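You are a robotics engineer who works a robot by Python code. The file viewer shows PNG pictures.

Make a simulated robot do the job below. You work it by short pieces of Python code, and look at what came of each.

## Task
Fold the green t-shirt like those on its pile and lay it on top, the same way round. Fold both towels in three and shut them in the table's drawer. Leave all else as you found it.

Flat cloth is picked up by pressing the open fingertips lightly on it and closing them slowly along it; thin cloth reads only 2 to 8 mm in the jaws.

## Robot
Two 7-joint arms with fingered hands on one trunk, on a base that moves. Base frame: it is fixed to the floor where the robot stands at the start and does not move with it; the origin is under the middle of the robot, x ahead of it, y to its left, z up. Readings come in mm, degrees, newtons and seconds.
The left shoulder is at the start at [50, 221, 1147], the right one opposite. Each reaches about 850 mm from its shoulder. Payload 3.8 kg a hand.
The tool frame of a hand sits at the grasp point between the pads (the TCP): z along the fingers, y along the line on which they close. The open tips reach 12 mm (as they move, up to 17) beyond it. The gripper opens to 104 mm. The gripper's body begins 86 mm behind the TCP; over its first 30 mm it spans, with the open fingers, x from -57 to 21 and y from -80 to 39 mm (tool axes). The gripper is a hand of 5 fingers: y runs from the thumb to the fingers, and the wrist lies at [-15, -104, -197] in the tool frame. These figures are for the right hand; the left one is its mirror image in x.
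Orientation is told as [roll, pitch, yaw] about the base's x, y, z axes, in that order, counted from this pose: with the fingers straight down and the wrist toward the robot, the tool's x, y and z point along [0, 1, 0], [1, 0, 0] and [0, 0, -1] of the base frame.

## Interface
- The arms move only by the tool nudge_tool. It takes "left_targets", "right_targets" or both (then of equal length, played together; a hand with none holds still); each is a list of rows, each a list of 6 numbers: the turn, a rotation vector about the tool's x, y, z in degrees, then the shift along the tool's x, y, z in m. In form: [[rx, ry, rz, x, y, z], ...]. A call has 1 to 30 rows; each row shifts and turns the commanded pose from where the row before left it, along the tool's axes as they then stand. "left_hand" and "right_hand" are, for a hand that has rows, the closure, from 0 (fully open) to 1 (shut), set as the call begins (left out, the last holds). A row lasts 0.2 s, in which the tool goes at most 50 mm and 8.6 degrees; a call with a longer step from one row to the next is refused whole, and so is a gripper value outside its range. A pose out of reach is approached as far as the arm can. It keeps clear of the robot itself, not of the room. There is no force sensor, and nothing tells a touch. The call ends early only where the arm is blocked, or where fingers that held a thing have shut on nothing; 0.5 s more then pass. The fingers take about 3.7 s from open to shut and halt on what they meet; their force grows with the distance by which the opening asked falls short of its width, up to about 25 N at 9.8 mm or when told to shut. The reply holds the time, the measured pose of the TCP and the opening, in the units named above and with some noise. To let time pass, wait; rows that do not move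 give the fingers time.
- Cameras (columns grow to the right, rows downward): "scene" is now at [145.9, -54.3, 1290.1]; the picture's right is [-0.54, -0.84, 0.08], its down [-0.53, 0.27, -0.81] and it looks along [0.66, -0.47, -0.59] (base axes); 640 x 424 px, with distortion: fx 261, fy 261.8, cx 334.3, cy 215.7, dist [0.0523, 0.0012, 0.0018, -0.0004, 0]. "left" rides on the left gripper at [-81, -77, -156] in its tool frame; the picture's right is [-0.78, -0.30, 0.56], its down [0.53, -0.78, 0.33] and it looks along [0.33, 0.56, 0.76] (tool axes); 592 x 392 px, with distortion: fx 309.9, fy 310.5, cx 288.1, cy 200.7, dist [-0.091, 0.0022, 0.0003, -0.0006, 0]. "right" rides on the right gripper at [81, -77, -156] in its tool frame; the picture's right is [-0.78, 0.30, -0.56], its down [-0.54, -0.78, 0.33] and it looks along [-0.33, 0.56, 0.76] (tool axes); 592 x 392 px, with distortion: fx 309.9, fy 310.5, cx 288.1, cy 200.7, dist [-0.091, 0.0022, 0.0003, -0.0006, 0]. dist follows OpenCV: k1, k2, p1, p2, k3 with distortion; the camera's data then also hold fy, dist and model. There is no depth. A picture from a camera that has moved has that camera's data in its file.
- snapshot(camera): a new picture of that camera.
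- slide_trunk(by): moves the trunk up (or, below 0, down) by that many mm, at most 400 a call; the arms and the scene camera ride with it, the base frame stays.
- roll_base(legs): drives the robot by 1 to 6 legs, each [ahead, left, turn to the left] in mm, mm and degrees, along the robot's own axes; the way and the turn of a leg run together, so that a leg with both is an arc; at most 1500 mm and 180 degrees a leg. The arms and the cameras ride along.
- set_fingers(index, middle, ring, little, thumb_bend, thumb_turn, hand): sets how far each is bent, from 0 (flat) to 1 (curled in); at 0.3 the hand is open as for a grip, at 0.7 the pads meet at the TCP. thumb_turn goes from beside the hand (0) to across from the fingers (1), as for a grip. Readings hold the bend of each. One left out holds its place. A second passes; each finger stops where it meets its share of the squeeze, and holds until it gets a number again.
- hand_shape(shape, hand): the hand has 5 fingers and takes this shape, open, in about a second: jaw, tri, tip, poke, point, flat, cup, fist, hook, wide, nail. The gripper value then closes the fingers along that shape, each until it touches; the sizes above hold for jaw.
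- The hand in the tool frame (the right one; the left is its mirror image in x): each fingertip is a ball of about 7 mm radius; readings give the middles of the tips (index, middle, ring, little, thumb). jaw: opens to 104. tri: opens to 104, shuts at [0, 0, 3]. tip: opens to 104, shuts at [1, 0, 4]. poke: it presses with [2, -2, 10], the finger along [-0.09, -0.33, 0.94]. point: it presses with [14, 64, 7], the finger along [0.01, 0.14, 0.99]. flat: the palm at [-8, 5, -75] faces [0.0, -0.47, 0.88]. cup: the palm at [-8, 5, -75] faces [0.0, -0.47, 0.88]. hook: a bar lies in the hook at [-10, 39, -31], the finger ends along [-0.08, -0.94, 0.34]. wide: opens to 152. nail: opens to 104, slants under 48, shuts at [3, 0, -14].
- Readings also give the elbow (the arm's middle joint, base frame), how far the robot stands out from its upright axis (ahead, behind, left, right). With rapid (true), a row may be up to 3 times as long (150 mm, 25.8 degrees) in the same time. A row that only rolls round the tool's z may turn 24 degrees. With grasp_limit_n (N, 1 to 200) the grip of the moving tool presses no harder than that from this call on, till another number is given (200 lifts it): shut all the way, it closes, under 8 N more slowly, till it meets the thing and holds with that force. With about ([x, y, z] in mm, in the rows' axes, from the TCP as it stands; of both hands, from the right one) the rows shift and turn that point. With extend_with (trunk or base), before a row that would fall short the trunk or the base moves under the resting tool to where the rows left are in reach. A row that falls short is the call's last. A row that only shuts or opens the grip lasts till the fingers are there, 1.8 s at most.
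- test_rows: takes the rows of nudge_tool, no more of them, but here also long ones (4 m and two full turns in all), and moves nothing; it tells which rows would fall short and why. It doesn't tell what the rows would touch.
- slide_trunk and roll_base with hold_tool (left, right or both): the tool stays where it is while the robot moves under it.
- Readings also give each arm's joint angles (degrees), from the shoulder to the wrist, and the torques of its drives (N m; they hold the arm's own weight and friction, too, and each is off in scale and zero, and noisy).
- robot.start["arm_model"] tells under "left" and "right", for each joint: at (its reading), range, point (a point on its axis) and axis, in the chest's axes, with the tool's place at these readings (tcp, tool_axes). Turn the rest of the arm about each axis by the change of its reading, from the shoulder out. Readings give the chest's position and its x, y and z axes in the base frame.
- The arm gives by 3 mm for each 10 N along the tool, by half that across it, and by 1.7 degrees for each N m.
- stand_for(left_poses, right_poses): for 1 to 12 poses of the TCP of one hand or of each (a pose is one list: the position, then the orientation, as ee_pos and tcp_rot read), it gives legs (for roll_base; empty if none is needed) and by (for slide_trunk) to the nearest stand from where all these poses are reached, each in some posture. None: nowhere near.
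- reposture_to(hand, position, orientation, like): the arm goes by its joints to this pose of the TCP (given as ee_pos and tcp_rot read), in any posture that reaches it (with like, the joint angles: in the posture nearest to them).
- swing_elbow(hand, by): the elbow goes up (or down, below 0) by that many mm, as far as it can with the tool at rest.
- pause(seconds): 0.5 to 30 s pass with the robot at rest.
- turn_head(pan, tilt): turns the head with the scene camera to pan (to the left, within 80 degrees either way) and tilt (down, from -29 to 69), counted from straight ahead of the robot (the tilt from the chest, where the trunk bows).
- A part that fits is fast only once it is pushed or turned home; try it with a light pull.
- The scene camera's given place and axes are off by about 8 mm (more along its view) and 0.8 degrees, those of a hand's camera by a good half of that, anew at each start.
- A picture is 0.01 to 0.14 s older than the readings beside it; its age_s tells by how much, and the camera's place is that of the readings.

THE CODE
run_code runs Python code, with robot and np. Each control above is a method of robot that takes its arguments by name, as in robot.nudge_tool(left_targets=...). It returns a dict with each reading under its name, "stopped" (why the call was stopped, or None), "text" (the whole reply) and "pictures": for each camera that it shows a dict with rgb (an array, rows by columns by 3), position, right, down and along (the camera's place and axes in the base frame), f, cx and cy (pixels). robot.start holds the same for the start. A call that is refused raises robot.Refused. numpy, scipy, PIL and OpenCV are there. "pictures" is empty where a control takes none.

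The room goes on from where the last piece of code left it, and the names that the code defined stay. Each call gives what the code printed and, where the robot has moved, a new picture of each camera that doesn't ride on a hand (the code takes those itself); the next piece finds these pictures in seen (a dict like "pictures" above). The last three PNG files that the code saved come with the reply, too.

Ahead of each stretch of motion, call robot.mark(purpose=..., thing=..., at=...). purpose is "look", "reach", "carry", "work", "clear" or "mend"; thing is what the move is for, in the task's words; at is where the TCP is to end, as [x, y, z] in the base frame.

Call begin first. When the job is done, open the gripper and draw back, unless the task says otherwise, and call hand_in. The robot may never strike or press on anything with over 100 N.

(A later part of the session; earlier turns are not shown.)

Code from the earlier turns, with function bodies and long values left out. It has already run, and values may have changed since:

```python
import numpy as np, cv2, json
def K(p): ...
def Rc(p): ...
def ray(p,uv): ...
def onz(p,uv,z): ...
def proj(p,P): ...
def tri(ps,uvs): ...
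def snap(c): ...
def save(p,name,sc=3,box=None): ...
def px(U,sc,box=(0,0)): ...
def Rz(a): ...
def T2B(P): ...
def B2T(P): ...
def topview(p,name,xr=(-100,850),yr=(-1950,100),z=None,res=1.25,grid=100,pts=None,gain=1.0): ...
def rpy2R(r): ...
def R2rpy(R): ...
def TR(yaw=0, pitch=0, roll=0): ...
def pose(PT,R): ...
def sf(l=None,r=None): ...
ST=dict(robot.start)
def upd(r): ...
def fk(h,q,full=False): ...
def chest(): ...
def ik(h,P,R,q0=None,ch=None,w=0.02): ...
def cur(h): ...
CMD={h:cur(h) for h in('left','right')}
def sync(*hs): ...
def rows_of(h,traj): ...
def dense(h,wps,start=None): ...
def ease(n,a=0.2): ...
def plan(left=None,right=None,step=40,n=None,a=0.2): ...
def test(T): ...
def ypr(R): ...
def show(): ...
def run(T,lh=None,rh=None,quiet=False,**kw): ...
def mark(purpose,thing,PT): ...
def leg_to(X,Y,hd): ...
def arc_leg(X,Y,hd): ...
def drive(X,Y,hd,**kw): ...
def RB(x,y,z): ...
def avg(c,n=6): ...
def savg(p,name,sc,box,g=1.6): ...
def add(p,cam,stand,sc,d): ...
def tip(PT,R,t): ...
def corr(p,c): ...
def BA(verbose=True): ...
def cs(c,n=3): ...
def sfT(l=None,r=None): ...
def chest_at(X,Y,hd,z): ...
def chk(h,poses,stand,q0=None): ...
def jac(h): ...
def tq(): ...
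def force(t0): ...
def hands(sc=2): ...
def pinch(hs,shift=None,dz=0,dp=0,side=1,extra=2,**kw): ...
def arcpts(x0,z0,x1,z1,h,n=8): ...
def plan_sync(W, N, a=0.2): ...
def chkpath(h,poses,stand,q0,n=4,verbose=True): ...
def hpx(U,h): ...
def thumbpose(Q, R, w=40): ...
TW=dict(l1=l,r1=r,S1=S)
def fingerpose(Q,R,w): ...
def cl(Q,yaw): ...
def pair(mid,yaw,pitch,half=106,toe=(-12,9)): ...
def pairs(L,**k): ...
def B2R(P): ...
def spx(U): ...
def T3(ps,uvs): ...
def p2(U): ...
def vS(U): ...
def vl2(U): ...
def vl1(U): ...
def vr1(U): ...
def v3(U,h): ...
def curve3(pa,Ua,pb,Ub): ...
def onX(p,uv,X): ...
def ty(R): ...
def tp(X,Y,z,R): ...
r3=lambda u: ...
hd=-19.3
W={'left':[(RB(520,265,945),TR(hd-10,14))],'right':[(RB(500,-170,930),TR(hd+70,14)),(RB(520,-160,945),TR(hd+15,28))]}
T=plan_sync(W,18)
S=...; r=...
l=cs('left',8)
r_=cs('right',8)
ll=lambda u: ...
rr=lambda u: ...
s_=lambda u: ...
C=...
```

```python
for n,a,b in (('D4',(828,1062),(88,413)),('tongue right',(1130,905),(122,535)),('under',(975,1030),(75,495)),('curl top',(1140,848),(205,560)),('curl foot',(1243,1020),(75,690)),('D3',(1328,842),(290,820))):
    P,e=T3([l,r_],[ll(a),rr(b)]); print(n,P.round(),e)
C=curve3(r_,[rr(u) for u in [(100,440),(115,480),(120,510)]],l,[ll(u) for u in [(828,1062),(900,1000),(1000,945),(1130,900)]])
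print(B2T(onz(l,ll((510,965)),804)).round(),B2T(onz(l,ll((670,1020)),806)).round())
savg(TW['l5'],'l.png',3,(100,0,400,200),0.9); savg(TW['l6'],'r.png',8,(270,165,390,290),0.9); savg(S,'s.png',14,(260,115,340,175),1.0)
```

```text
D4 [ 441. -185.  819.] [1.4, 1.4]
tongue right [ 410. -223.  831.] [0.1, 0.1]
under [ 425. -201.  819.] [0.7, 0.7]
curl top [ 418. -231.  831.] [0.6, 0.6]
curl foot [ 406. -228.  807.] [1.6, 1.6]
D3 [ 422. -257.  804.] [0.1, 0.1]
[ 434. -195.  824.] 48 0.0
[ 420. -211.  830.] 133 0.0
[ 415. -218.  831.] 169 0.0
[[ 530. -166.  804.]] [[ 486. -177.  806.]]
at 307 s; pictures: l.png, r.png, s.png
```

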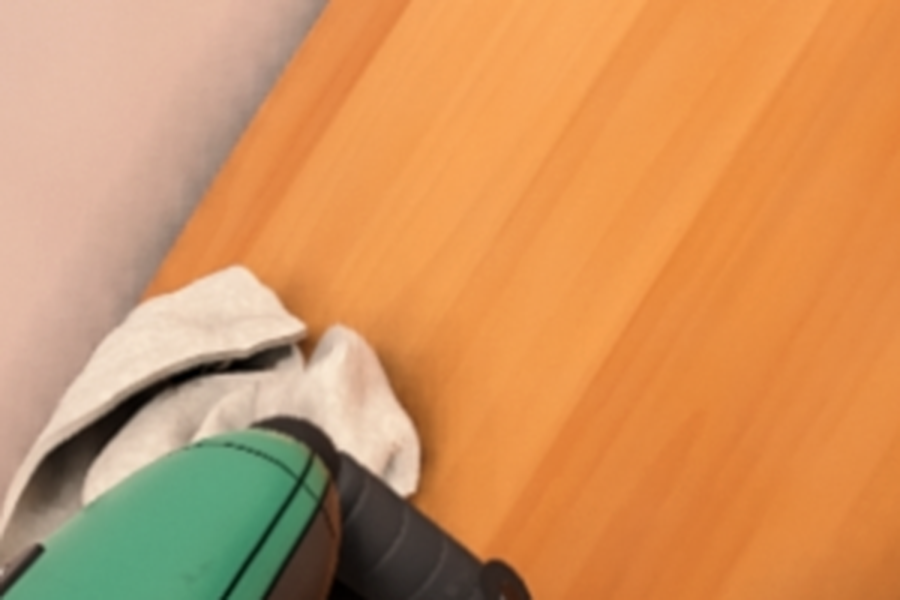

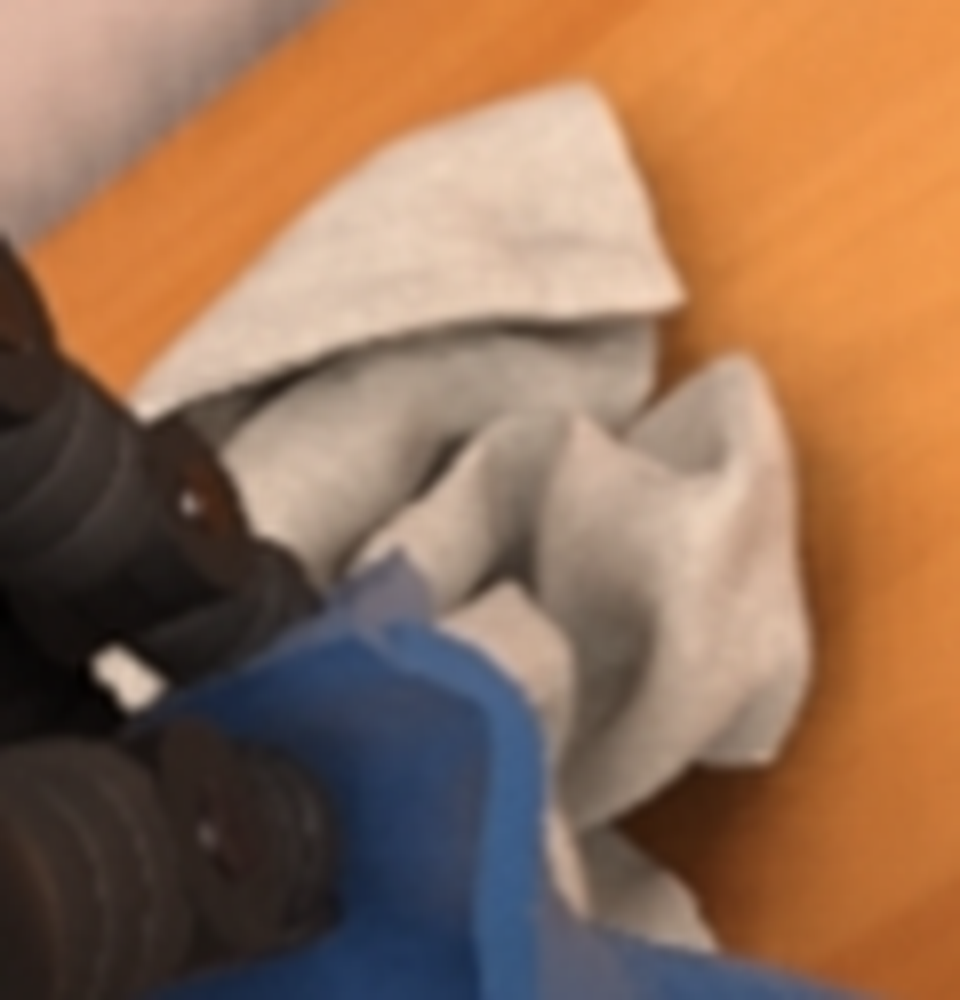

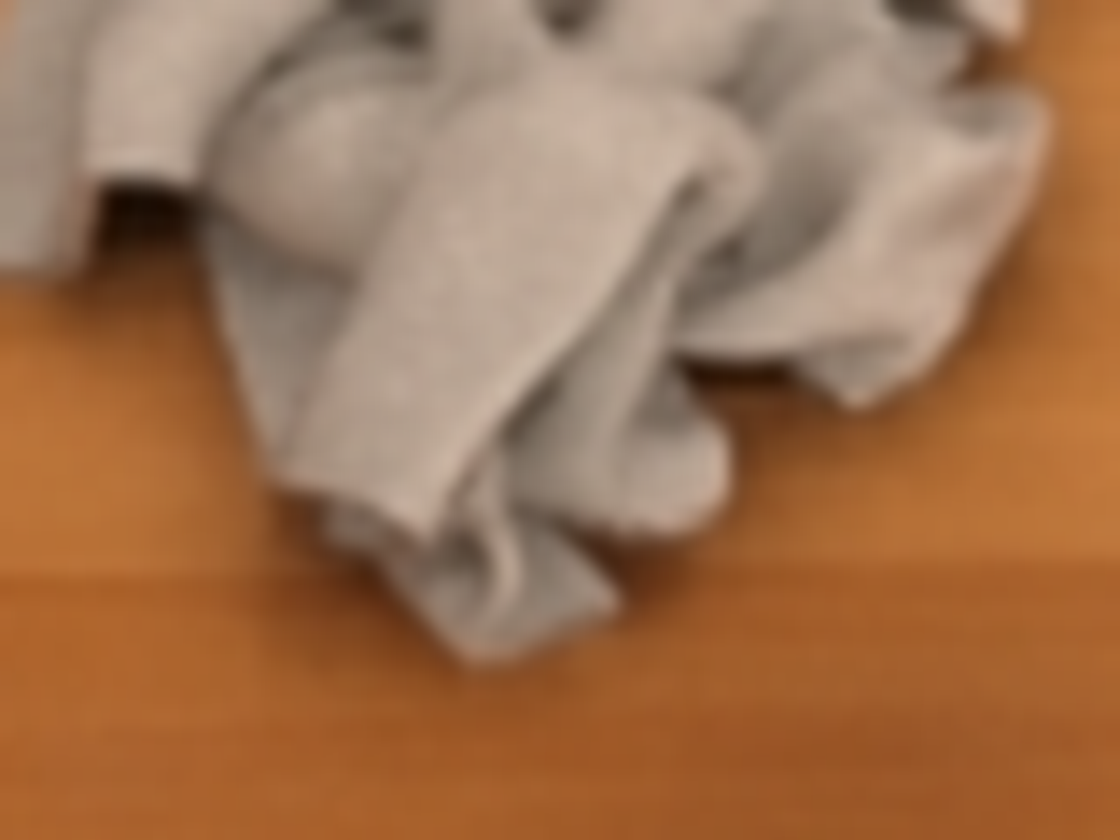

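```python
R=TR(36,3); P,_=thumbpose((548,-128,811),R,42); print(P)
for st in ((-235,-333,-35,1182),(-235,-333,-35,1130),(-235,-333,-45,1182),(-235,-333,-45,1140)):
    print(st); chkpath('left',[((400,-330,945),TR(-35,14)),((500,-180,930),TR(5,10)),(P+[0,0,50],R),(P,R)],st,ST['left_joint angles'])
```

```text
[ 570.9 -111.4  815.5]
(-235, -333, -35, 1182)
left [ 400. -330.  945.] [-35.  14.  -0.] q [  3.  62.   6. 118.  45. -57.  26.] e 0.0 0.0 elb [  92.   25. 1043.]
left [ 500. -180.  930.] [ 5. 10.  0.] q [  9.  60.   8. 101.  28. -71.  47.] e 0.0 0.0 elb [ 102.   13. 1038.]
left [ 570.9 -111.4  865.5] [36.  3. -0.] q [ 38.  49.  -8.  65.  12. -77.  58.] e 0.0 0.0 elb [ 156.  -70. 1027.]
left [ 570.9 -111.4  815.5] [36.  3. -0.] q [ 37.  46.  -9.  59.  10. -70.  60.] e 0.0 0.0 elb [ 152.  -80. 1016.]
(-235, -333, -35, 1130)
left [ 400. -330.  945.] [-35.  14.  -0.] q [  7.  61.  14. 123.  50. -67.  24.] e 0.0 0.0 elb [106.  13. 986.]
left [ 500. -180.  930.] [ 5. 10.  0.] q [ 11.  62.  15. 106.  32. -78.  44.] e 0.0 0.0 elb [116.  11. 995.]
left [ 570.9 -111.4  865.5] [36.  3. -0.] q [ 40.  54.  -5.  73.  16. -84.  57.] e 0.0 0.0 elb [166. -58. 987.]
left [ 570.9 -111.4  815.5] [36.  3. -0.] q [ 36.  52.  -6.  70.  15. -78.  59.] e 0.0 0.0 elb [159. -62. 973.]
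(-235, -333, -45, 1182)
left [ 400. -330.  945.] [-35.  14.  -0.] q [-14.  43.  34. 125.  43. -67.  13.] e 0.1 0.0 elb [ 68. -23. 980.]
left [ 500. -180.  930.] [ 5. 10.  0.] q [ -7.  45.  38. 107.  23. -76.  34.] e 0.0 0.0 elb [ 91. -35. 984.]
left [ 570.9 -111.4  865.5] [36.  3. -0.] q [ 16.  49.  21.  73.   9. -79.  53.] e 0.0 0.0 elb [ 154.  -86. 1003.]
left [ 570.9 -111.4  815.5] [36.  3. -0.] q [ 16.  47.  19.  68.   7. -72.  55.] e 0.0 0.0 elb [149. -93. 992.]
(-235, -333, -45, 1140)
left [ 400. -330.  945.] [-35.  14.  -0.] q [ -8.  43.  39. 128.  46. -75.  12.] e 0.1 0.0 elb [ 86. -39. 935.]
left [ 500. -180.  930.] [ 5. 10.  0.] q [ -4.  47.  42. 110.  26. -82.  31.] e 0.0 0.0 elb [107. -42. 948.]
left [ 570.9 -111.4  865.5] [36.  3. -0.] q [ 16.  53.  25.  79.  13. -84.  52.] e 0.0 0.0 elb [163. -78. 972.]
left [ 570.9 -111.4  815.5] [36.  3. -0.] q [ 14.  50.  23.  75.  10. -78.  54.] e 0.0 0.0 elb [154. -83. 958.]
at 307 s; pictures: none, as the robot has not moved
```

```python
mark('reach','white towel',P+[0,0,60])
r=drive(-238,-340,-36); print(r['stopped'])
W={'left':[((440,-290,950),TR(-20,12)),((520,-165,935),TR(15,8)),(P+[0,0,72],R)]}
T=plan_sync(W,15); r=test(T)
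if 'every row' in r['text']:
    run(T); l=cs('left',6); TW['wl2']=l; savg(l,'l.png',3,(150,60,592,392),0.9)
    topview(l,'t.png',z=806,xr=(460,680),yr=(-260,-40),res=0.22,grid=20,gain=0.9)
```

```text
left T [ 338.7 -427.6  942.1] ypr [-45.6  13.7   0.1] err [0. 0. 0.] w 42.6 q [ 18.  60. -13. 123.  42. -60.  29.] elb [ 119.  -16. 1036.]
right T [  89.2 -771.1  943.4] ypr [-20.8  28.    0.2] err [0. 0. 0.] w 40.7 q [ 73.  70. -86. 129.   8. -45.  78.] elb [-396. -825. 1129.]
t 308.9 base T [-243.5 -335.8] -36.0 chest [-236.4 -339.9 1182. ] bow 6.3 [-254.0, 203.0] None
None
every row is in reach
left fingertips at the last pose, as now bent (base frame): [[1295.0, -279.0, 886.0], [1290.0, -262.0, 885.0], [1285.0, -246.0, 889.0], [1282.0, -232.0, 902.0], [1238.0, -290.0, 884.0]]
left T [ 570.9 -111.2  887.6] ypr [36.1  2.9 -0.1] err [0.  0.2 0.1] w 42.6 q [ 39.  55. -12.  66.  18. -77.  60.] elb [ 158.  -63. 1048.]
right T [  88.6 -771.4  943.8] ypr [-20.9  28.1   0.2] err [-0.6 -0.3  0.4] w 40.7 q [ 72.  70. -86. 129.   8. -45.  78.] elb [-396. -825. 1130.]
t 312.5 base T [-243.6 -335.8] -36.0 chest [-237.1 -339.8 1182.7] bow 6.2 [-254.0, 203.0] None
at 312 s; pictures: scene, l.png, t.png
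```

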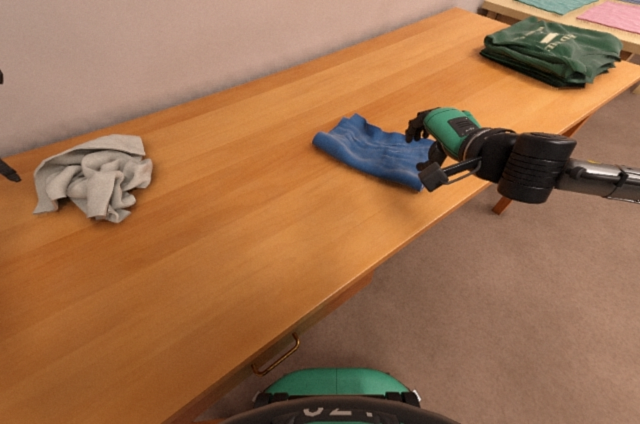

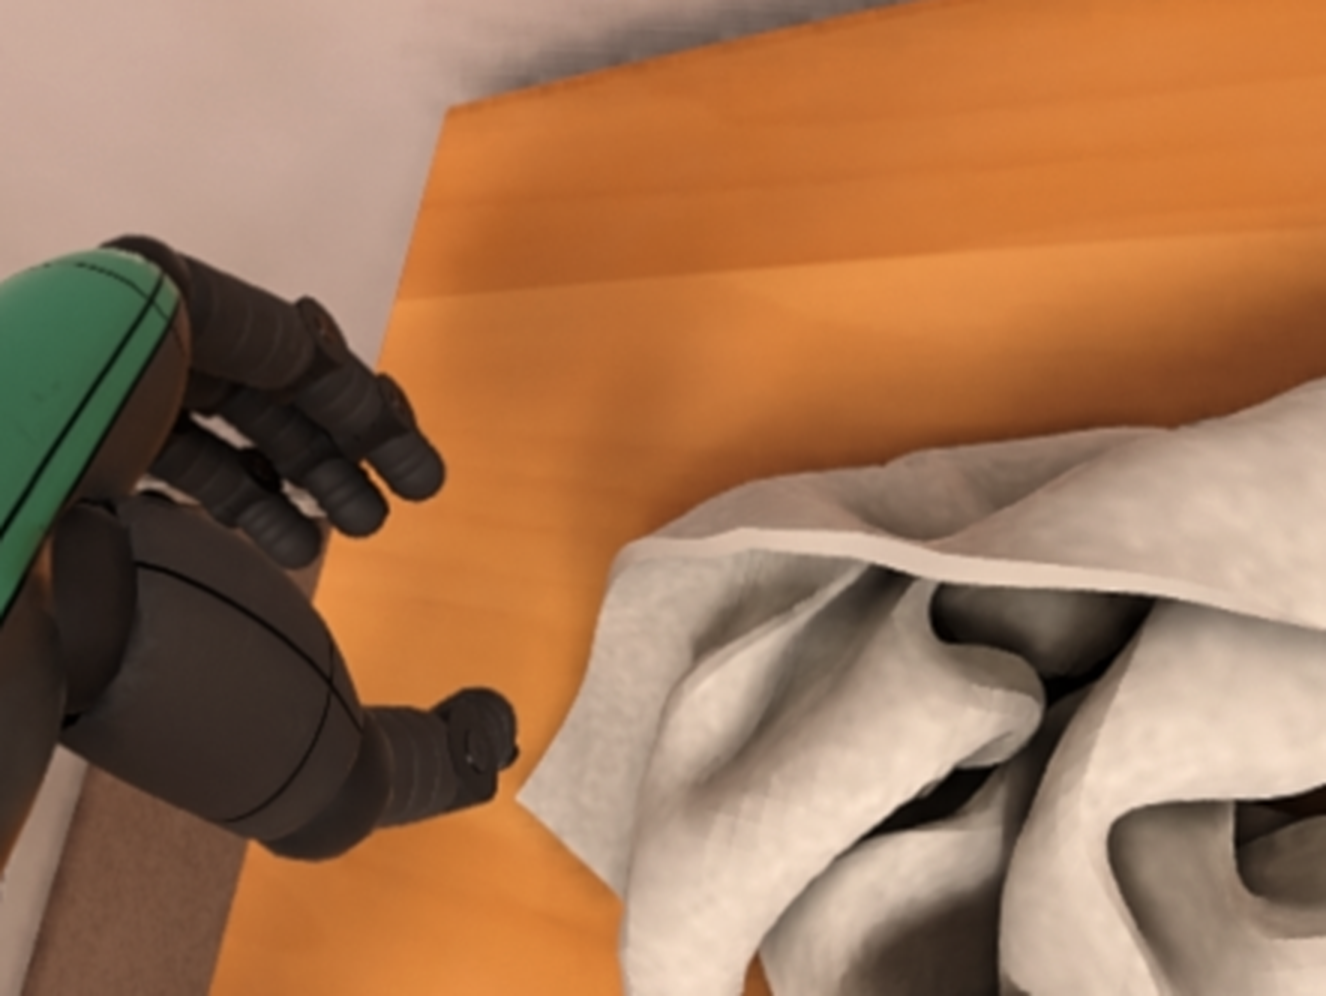

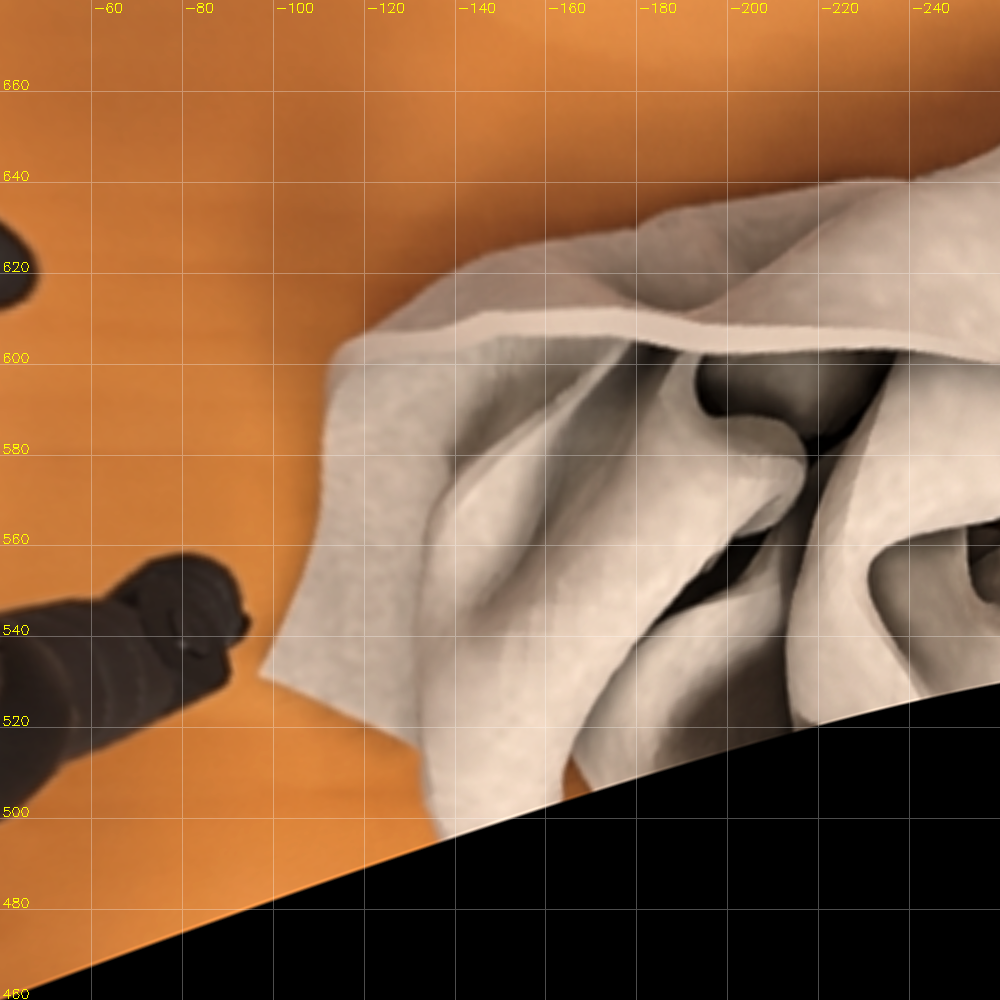

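```python
l1=TW['wl1']; l2=lambda u:px(u,3,(150,60))
Ul=[ll(u) for u in [(212,1215),(200,1080),(135,880),(125,780),(140,700),(190,575),(320,435),(450,305)]]
print(T3([l,l1],[l2((517,797)),ll((212,1215))]))
C=curve3(l,[l2(u) for u in [(550,750),(580,690),(595,635),(608,580),(630,548),(680,545),(745,538),(860,548)]],l1,Ul)
S=cs('scene',6); savg(S,'s.png',10,(10,120,170,240),1.0)
print('pleat'); C2=curve3(l,[l2(u) for u in [(625,900),(640,800),(665,705),(700,660)]],l1,[ll(u) for u in [(420,945),(380,960),(290,860),(250,770),(290,700),(335,670)]])
```

```text
(array([532. , -96.8, 805.3]), [0.2, 0.2])
[ 547. -143.  880.] 95 0.0
[ 559. -144.  874.] 95 0.1
[583. -92. 769.] 0 0.0
[ 588. -126.  836.] 66 0.0
[ 601. -122.  817.] 55 0.0
[ 591. -155.  865.] 108 0.1
[ 592. -170.  872.] 126 0.1
[ 591. -191.  874.] 149 0.1
pleat
[ 521. -148.  844.] 56 0.0
[ 541. -151.  854.] 110 0.0
[ 560. -153.  852.] 131 1.2
[ 572. -155.  844.] 129 0.0
at 312 s; pictures: s.png
```

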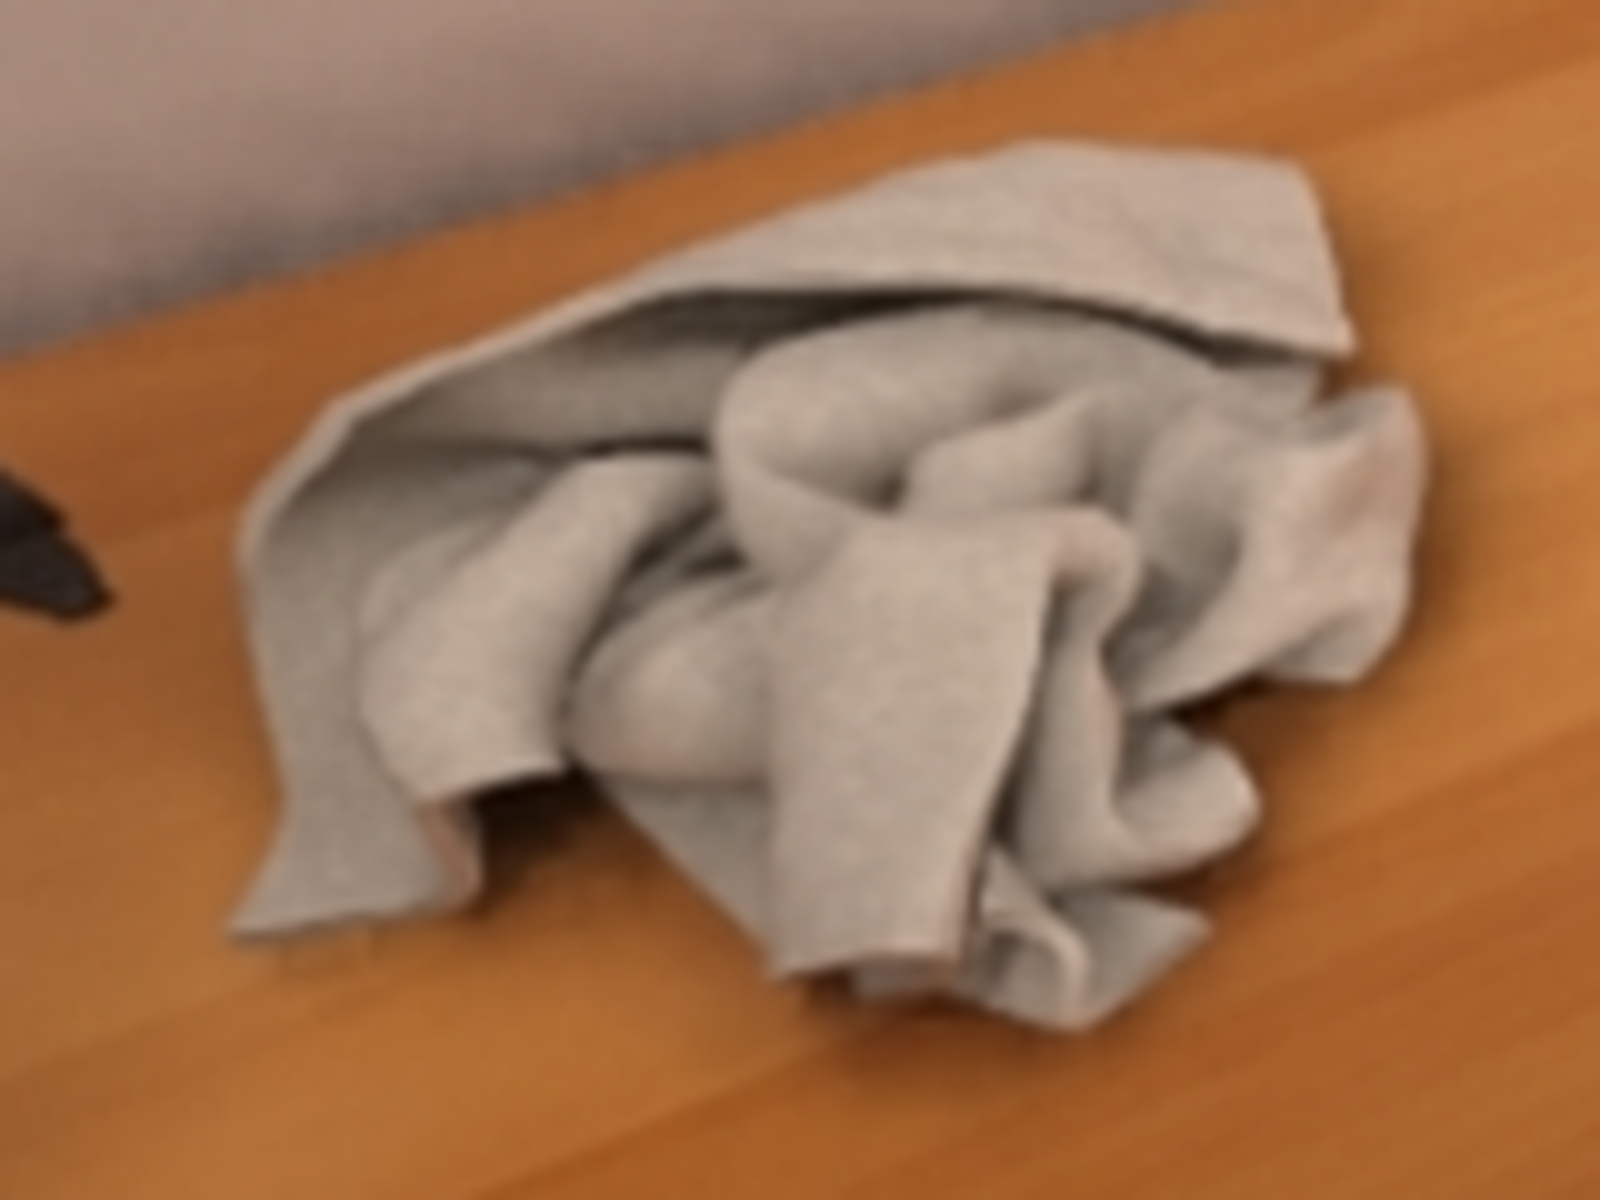

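```python
R=TR(40,-1); P,_=thumbpose((559,-129,812),R,42.6); print(P)
T=plan_sync({'left':[(P+[0,6,35],R),(P+[0,3,14],R),(P,R)]},7); r=test(T)
mark('reach','white towel',P)
if 'every row' in r['text']:
    run(T); l=cs('left',4); savg(l,'l.png',4,(180,150,450,392),1.0); S=cs('scene',4); savg(S,'s.png',10,(0,120,160,240),1.0)
```

```text
[ 581.1 -110.5  814.5]
every row is in reach
left fingertips at the last pose, as now bent (base frame): [[1304.0, -279.0, 810.0], [1298.0, -264.0, 810.0], [1292.0, -248.0, 814.0], [1289.0, -234.0, 826.0], [1249.0, -294.0, 812.0]]
left T [ 580.8 -110.4  815.2] ypr [39.9 -1.   0.1] err [-0.3  0.   0.7] w 42.6 q [ 46.  47. -15.  47.  15. -69.  60.] elb [ 171. -105. 1040.]
right T [  88.5 -771.4  943.8] ypr [-20.9  28.1   0.2] err [-0.7 -0.4  0.4] w 40.7 q [ 72.  70. -86. 129.   8. -45.  78.] elb [-396. -825. 1130.]
t 314.2 base T [-243.6 -335.7] -36.0 chest [-237.2 -339.9 1182.8] bow 6.2 [-254.0, 203.0] None
at 314 s; pictures: scene, l.png, s.png
```

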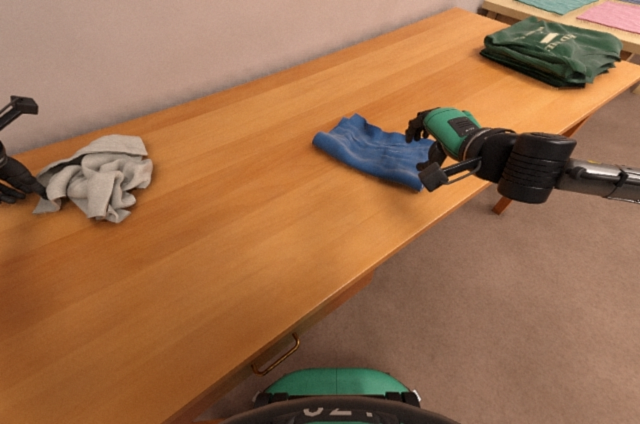

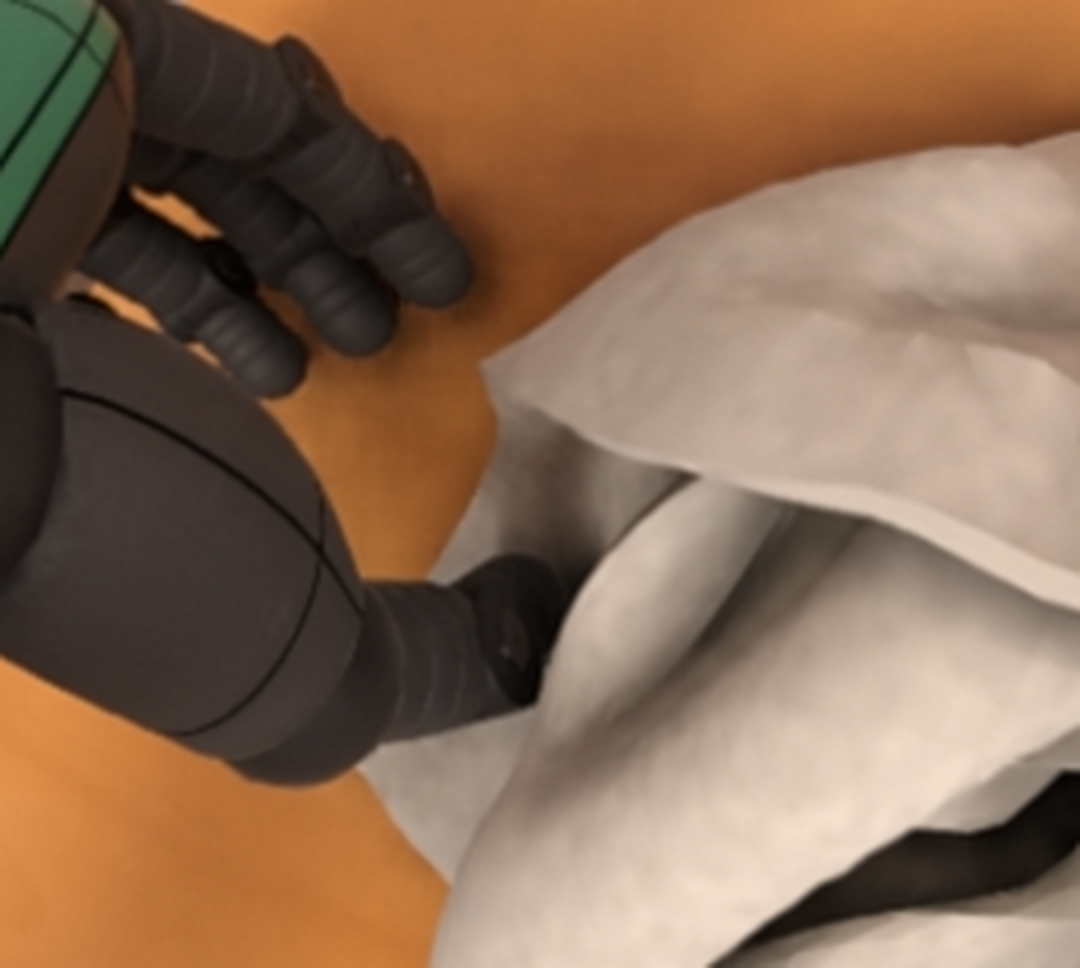

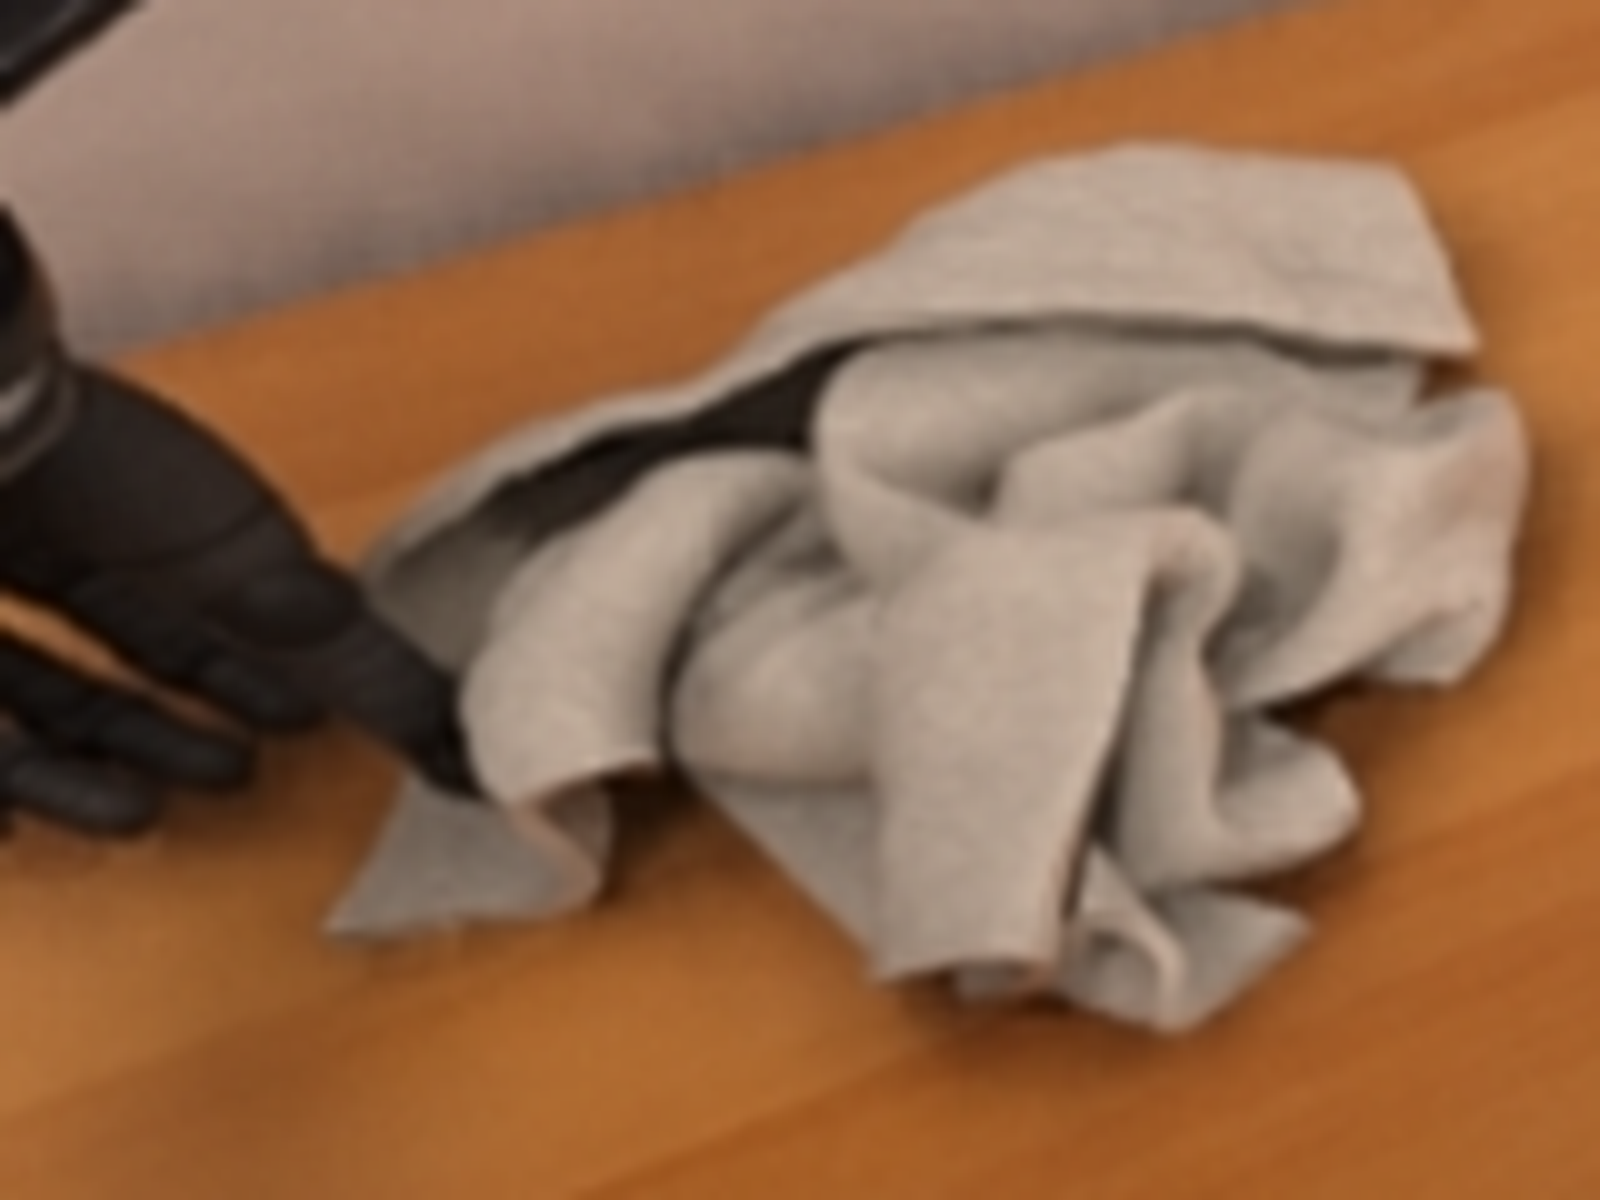

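```python
mark('work','white towel',CMD['left'][0])
pinch(['left'],side=-0.9,grasp_limit_n=200)
l=cs('left',4); savg(l,'l.png',4,(180,150,450,392),1.0); S=cs('scene',4); savg(S,'s.png',10,(0,120,160,240),1.0)
```

```text
left T [ 567.9 -122.3  815.9] ypr [39.9 -1.   0.1] err [-0.3 -1.   1.4] w 0.0 q [ 42.  48. -14.  54.  15. -72.  63.] elb [ 162.  -95. 1031.]
right T [  88.3 -771.6  943.6] ypr [-20.9  28.1   0.2] err [-0.9 -0.5  0.2] w 40.7 q [ 72.  70. -86. 129.   8. -45.  78.] elb [-396. -825. 1130.]
t 316.9 base T [-243.6 -335.7] -36.0 chest [-237.3 -340.  1182.7] bow 6.2 [-254.0, 203.0] None
at 317 s; pictures: scene, l.png, s.png
```

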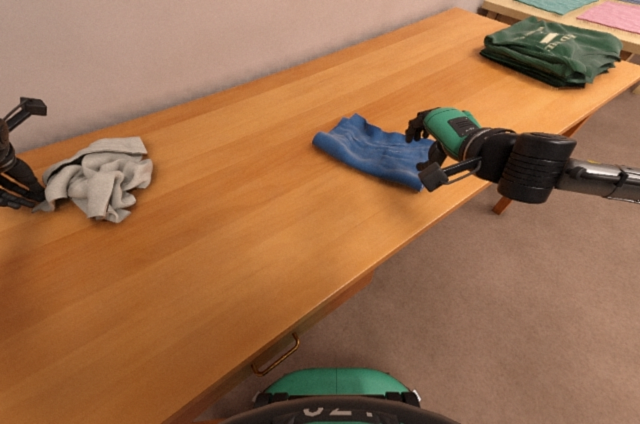

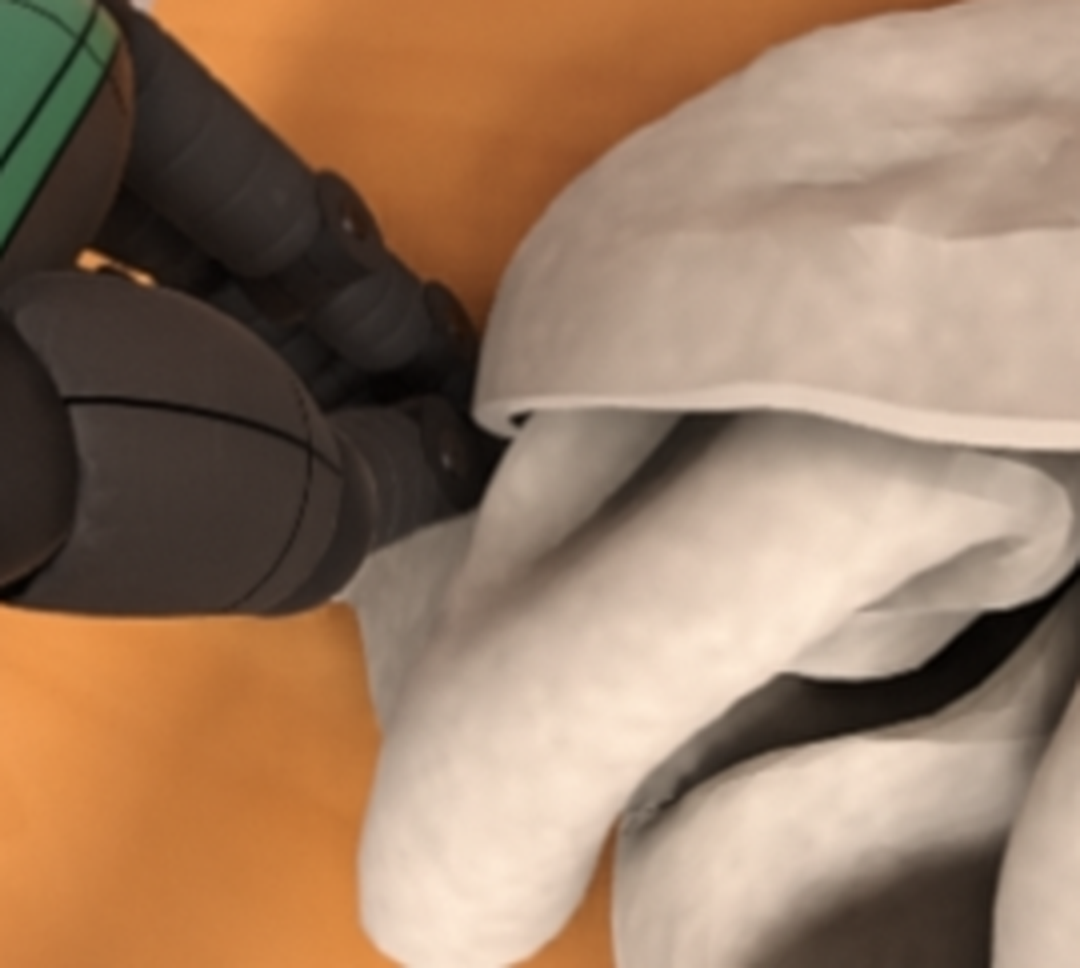

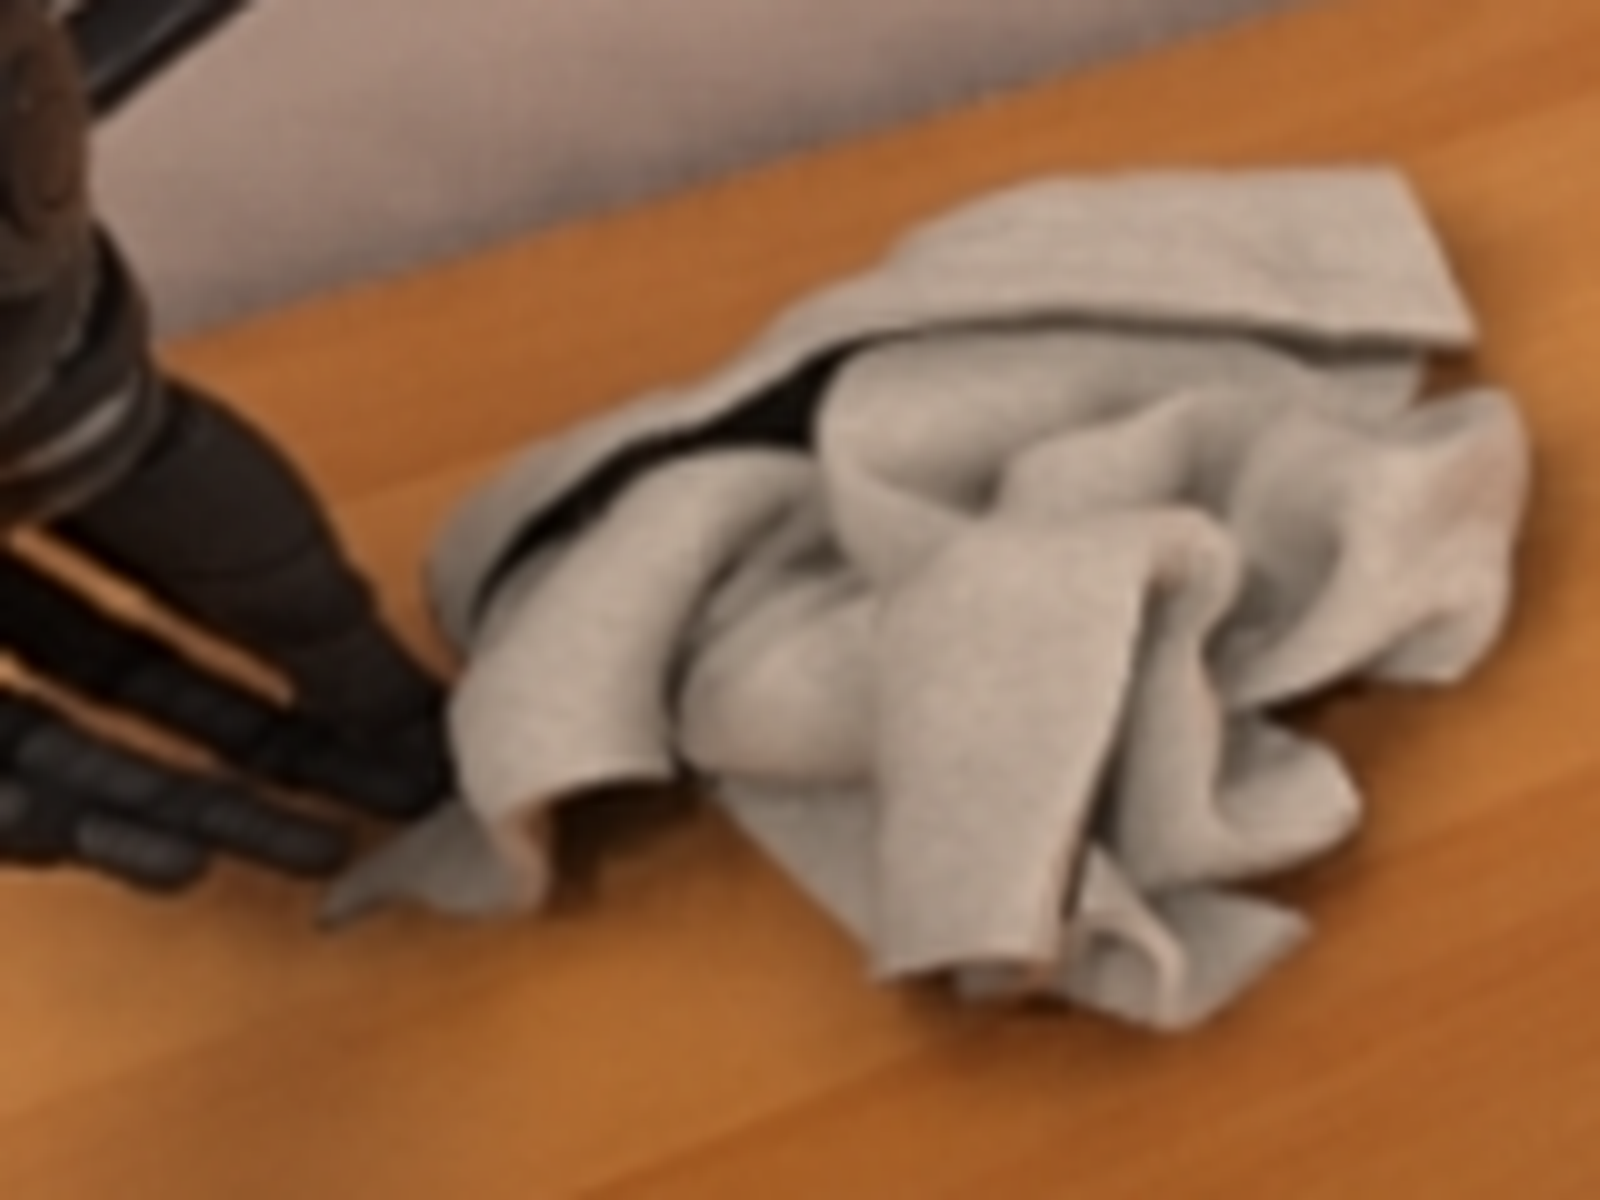

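```python
l=cs('left',10); savg(l,'l.png',12,(250,210,350,310),2.6); S=cs('scene',10); savg(S,'s.png',20,(15,170,70,220),2.4)
print(ST['left_fingertips'],ST['left_bend'])
```

```text
[[-5.7, 2.4, 4.5], [10.9, -0.2, 3.6], [28.4, -0.3, 0.8], [43.2, 1.8, -12.0], [2.2, -4.1, 3.0]] [0.7, 0.72, 0.72, 0.72, 0.7, 1.0]
at 318 s; pictures: l.png, s.png
```

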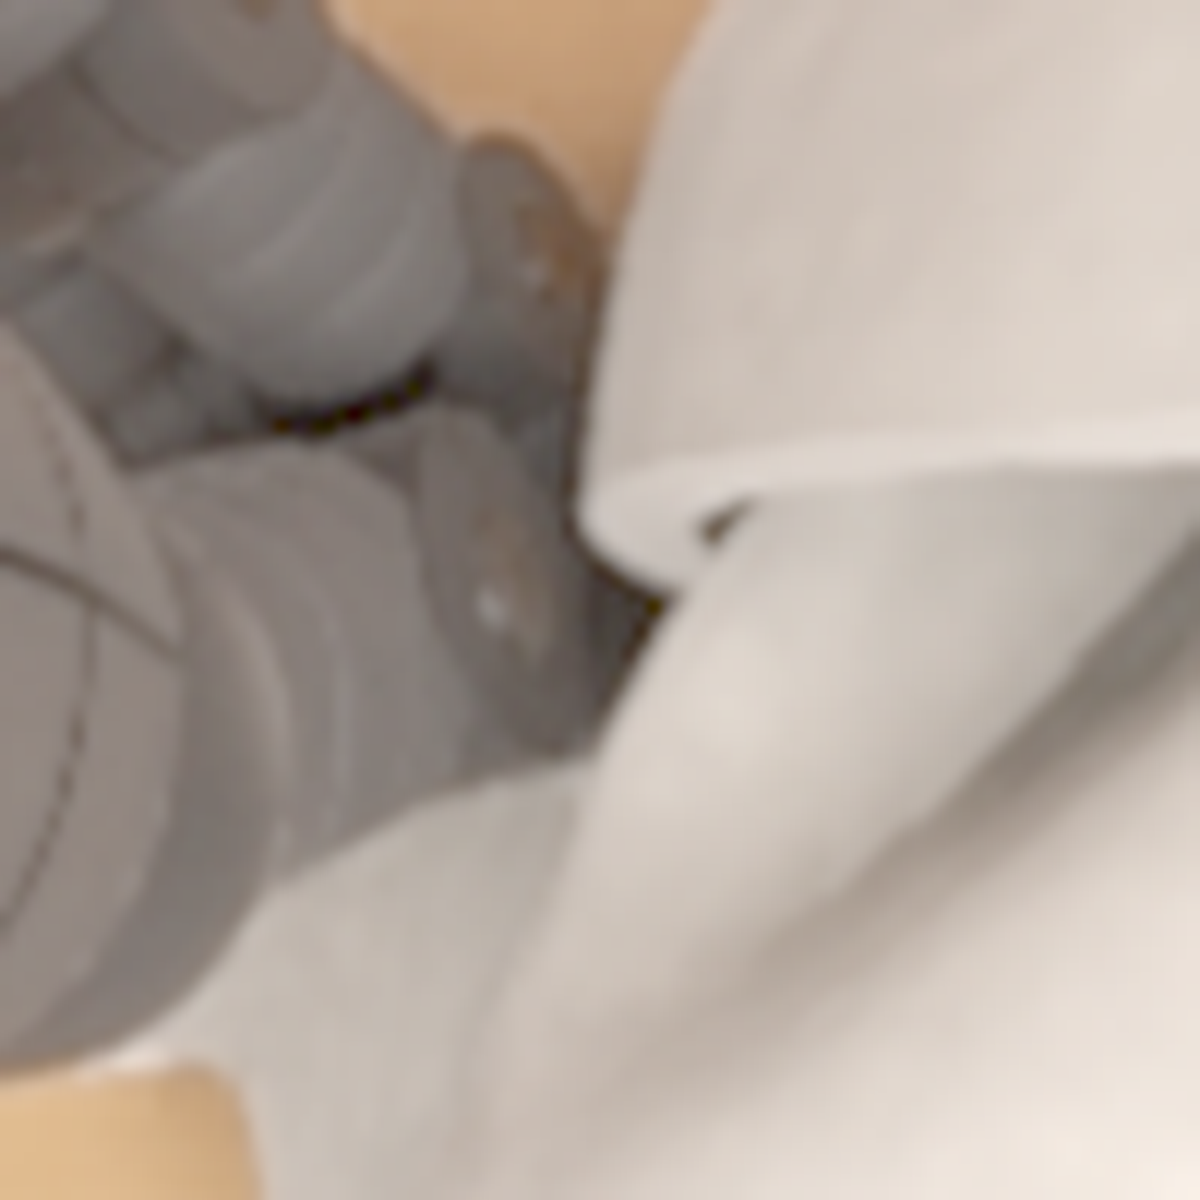

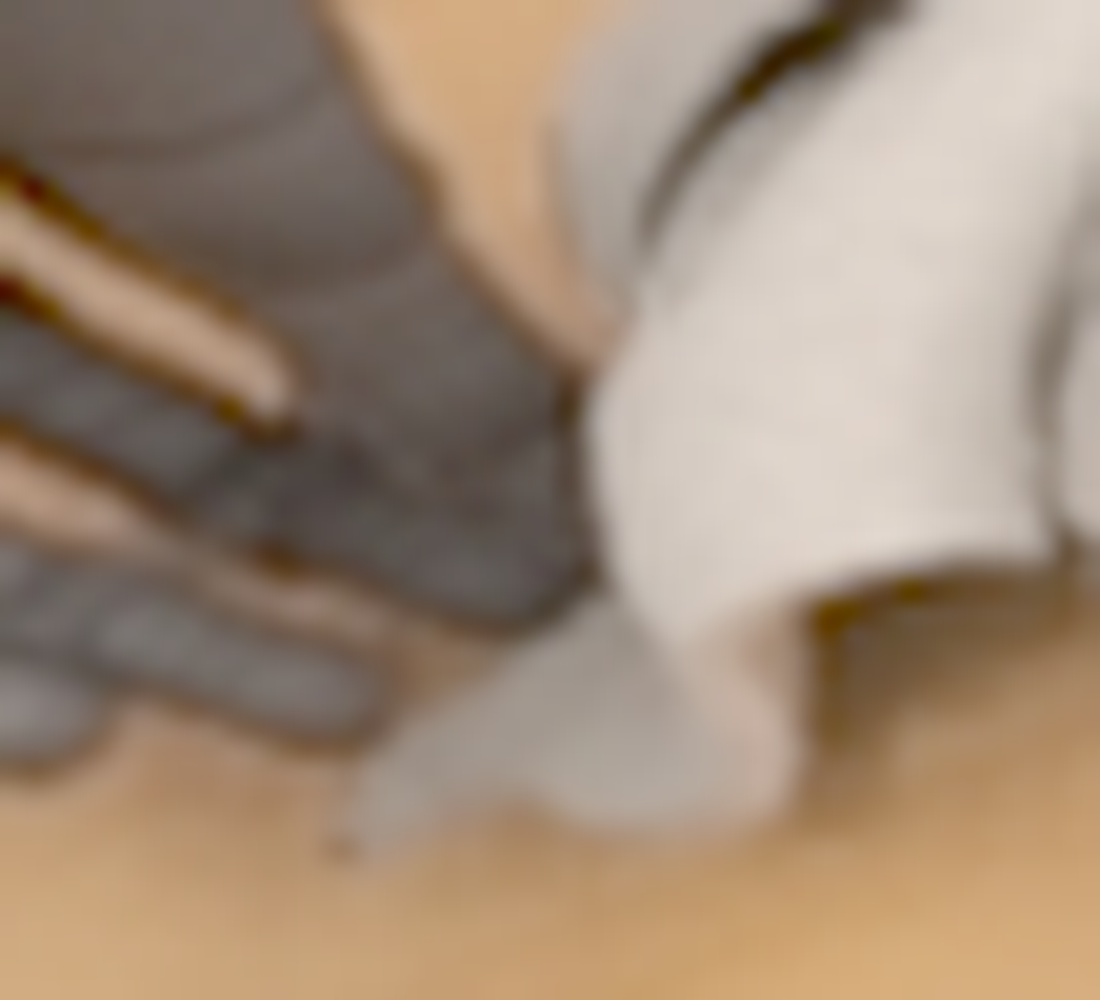

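```python
P0,R0=CMD['left']
R=TR(2,12); P,_=thumbpose((526,-112,842),R,42.6); print(P)
T=plan_sync({'left':[(P0+[0,14,14],TR(36,1)),(P0+[-5,22,30],TR(22,6)),(P,R)]},10); r=test(T)
mark('mend','white towel',P)
if 'every row' in r['text']:
    run(T,lh=0.6); l=cs('left',6); savg(l,'l.png',4,(180,130,480,392),1.3); S=cs('scene',4); savg(S,'s.png',10,(0,120,160,240),1.0)
    topview(l,'t.png',z=805,xr=(460,660),yr=(-240,-40),res=0.22,grid=20,gain=1.1)
```

```text
[ 553.5 -111.   850.9]
every row is in reach
left fingertips at the last pose, as now bent (base frame): [[1252.0, -282.0, 848.0], [1253.0, -266.0, 849.0], [1258.0, -249.0, 851.0], [1262.0, -234.0, 864.0], [1250.0, -274.0, 848.0]]
left T [ 553.3 -110.9  851.5] ypr [ 2. 12.  0.] err [-0.2  0.1  0.6] w 41.4 q [  5.  67.  -0.  79.  37. -44.  43.] elb [ 105.   17. 1065.]
right T [  88.6 -771.4  943.7] ypr [-20.9  28.1   0.2] err [-0.6 -0.3  0.3] w 40.7 q [ 72.  70. -86. 129.   8. -45.  78.] elb [-396. -825. 1129.]
t 319.9 base T [-243.6 -335.8] -36.0 chest [-237.  -339.9 1182.4] bow 6.2 [-254.0, 203.0] None
at 320 s; pictures: scene, l.png, s.png, t.png
```

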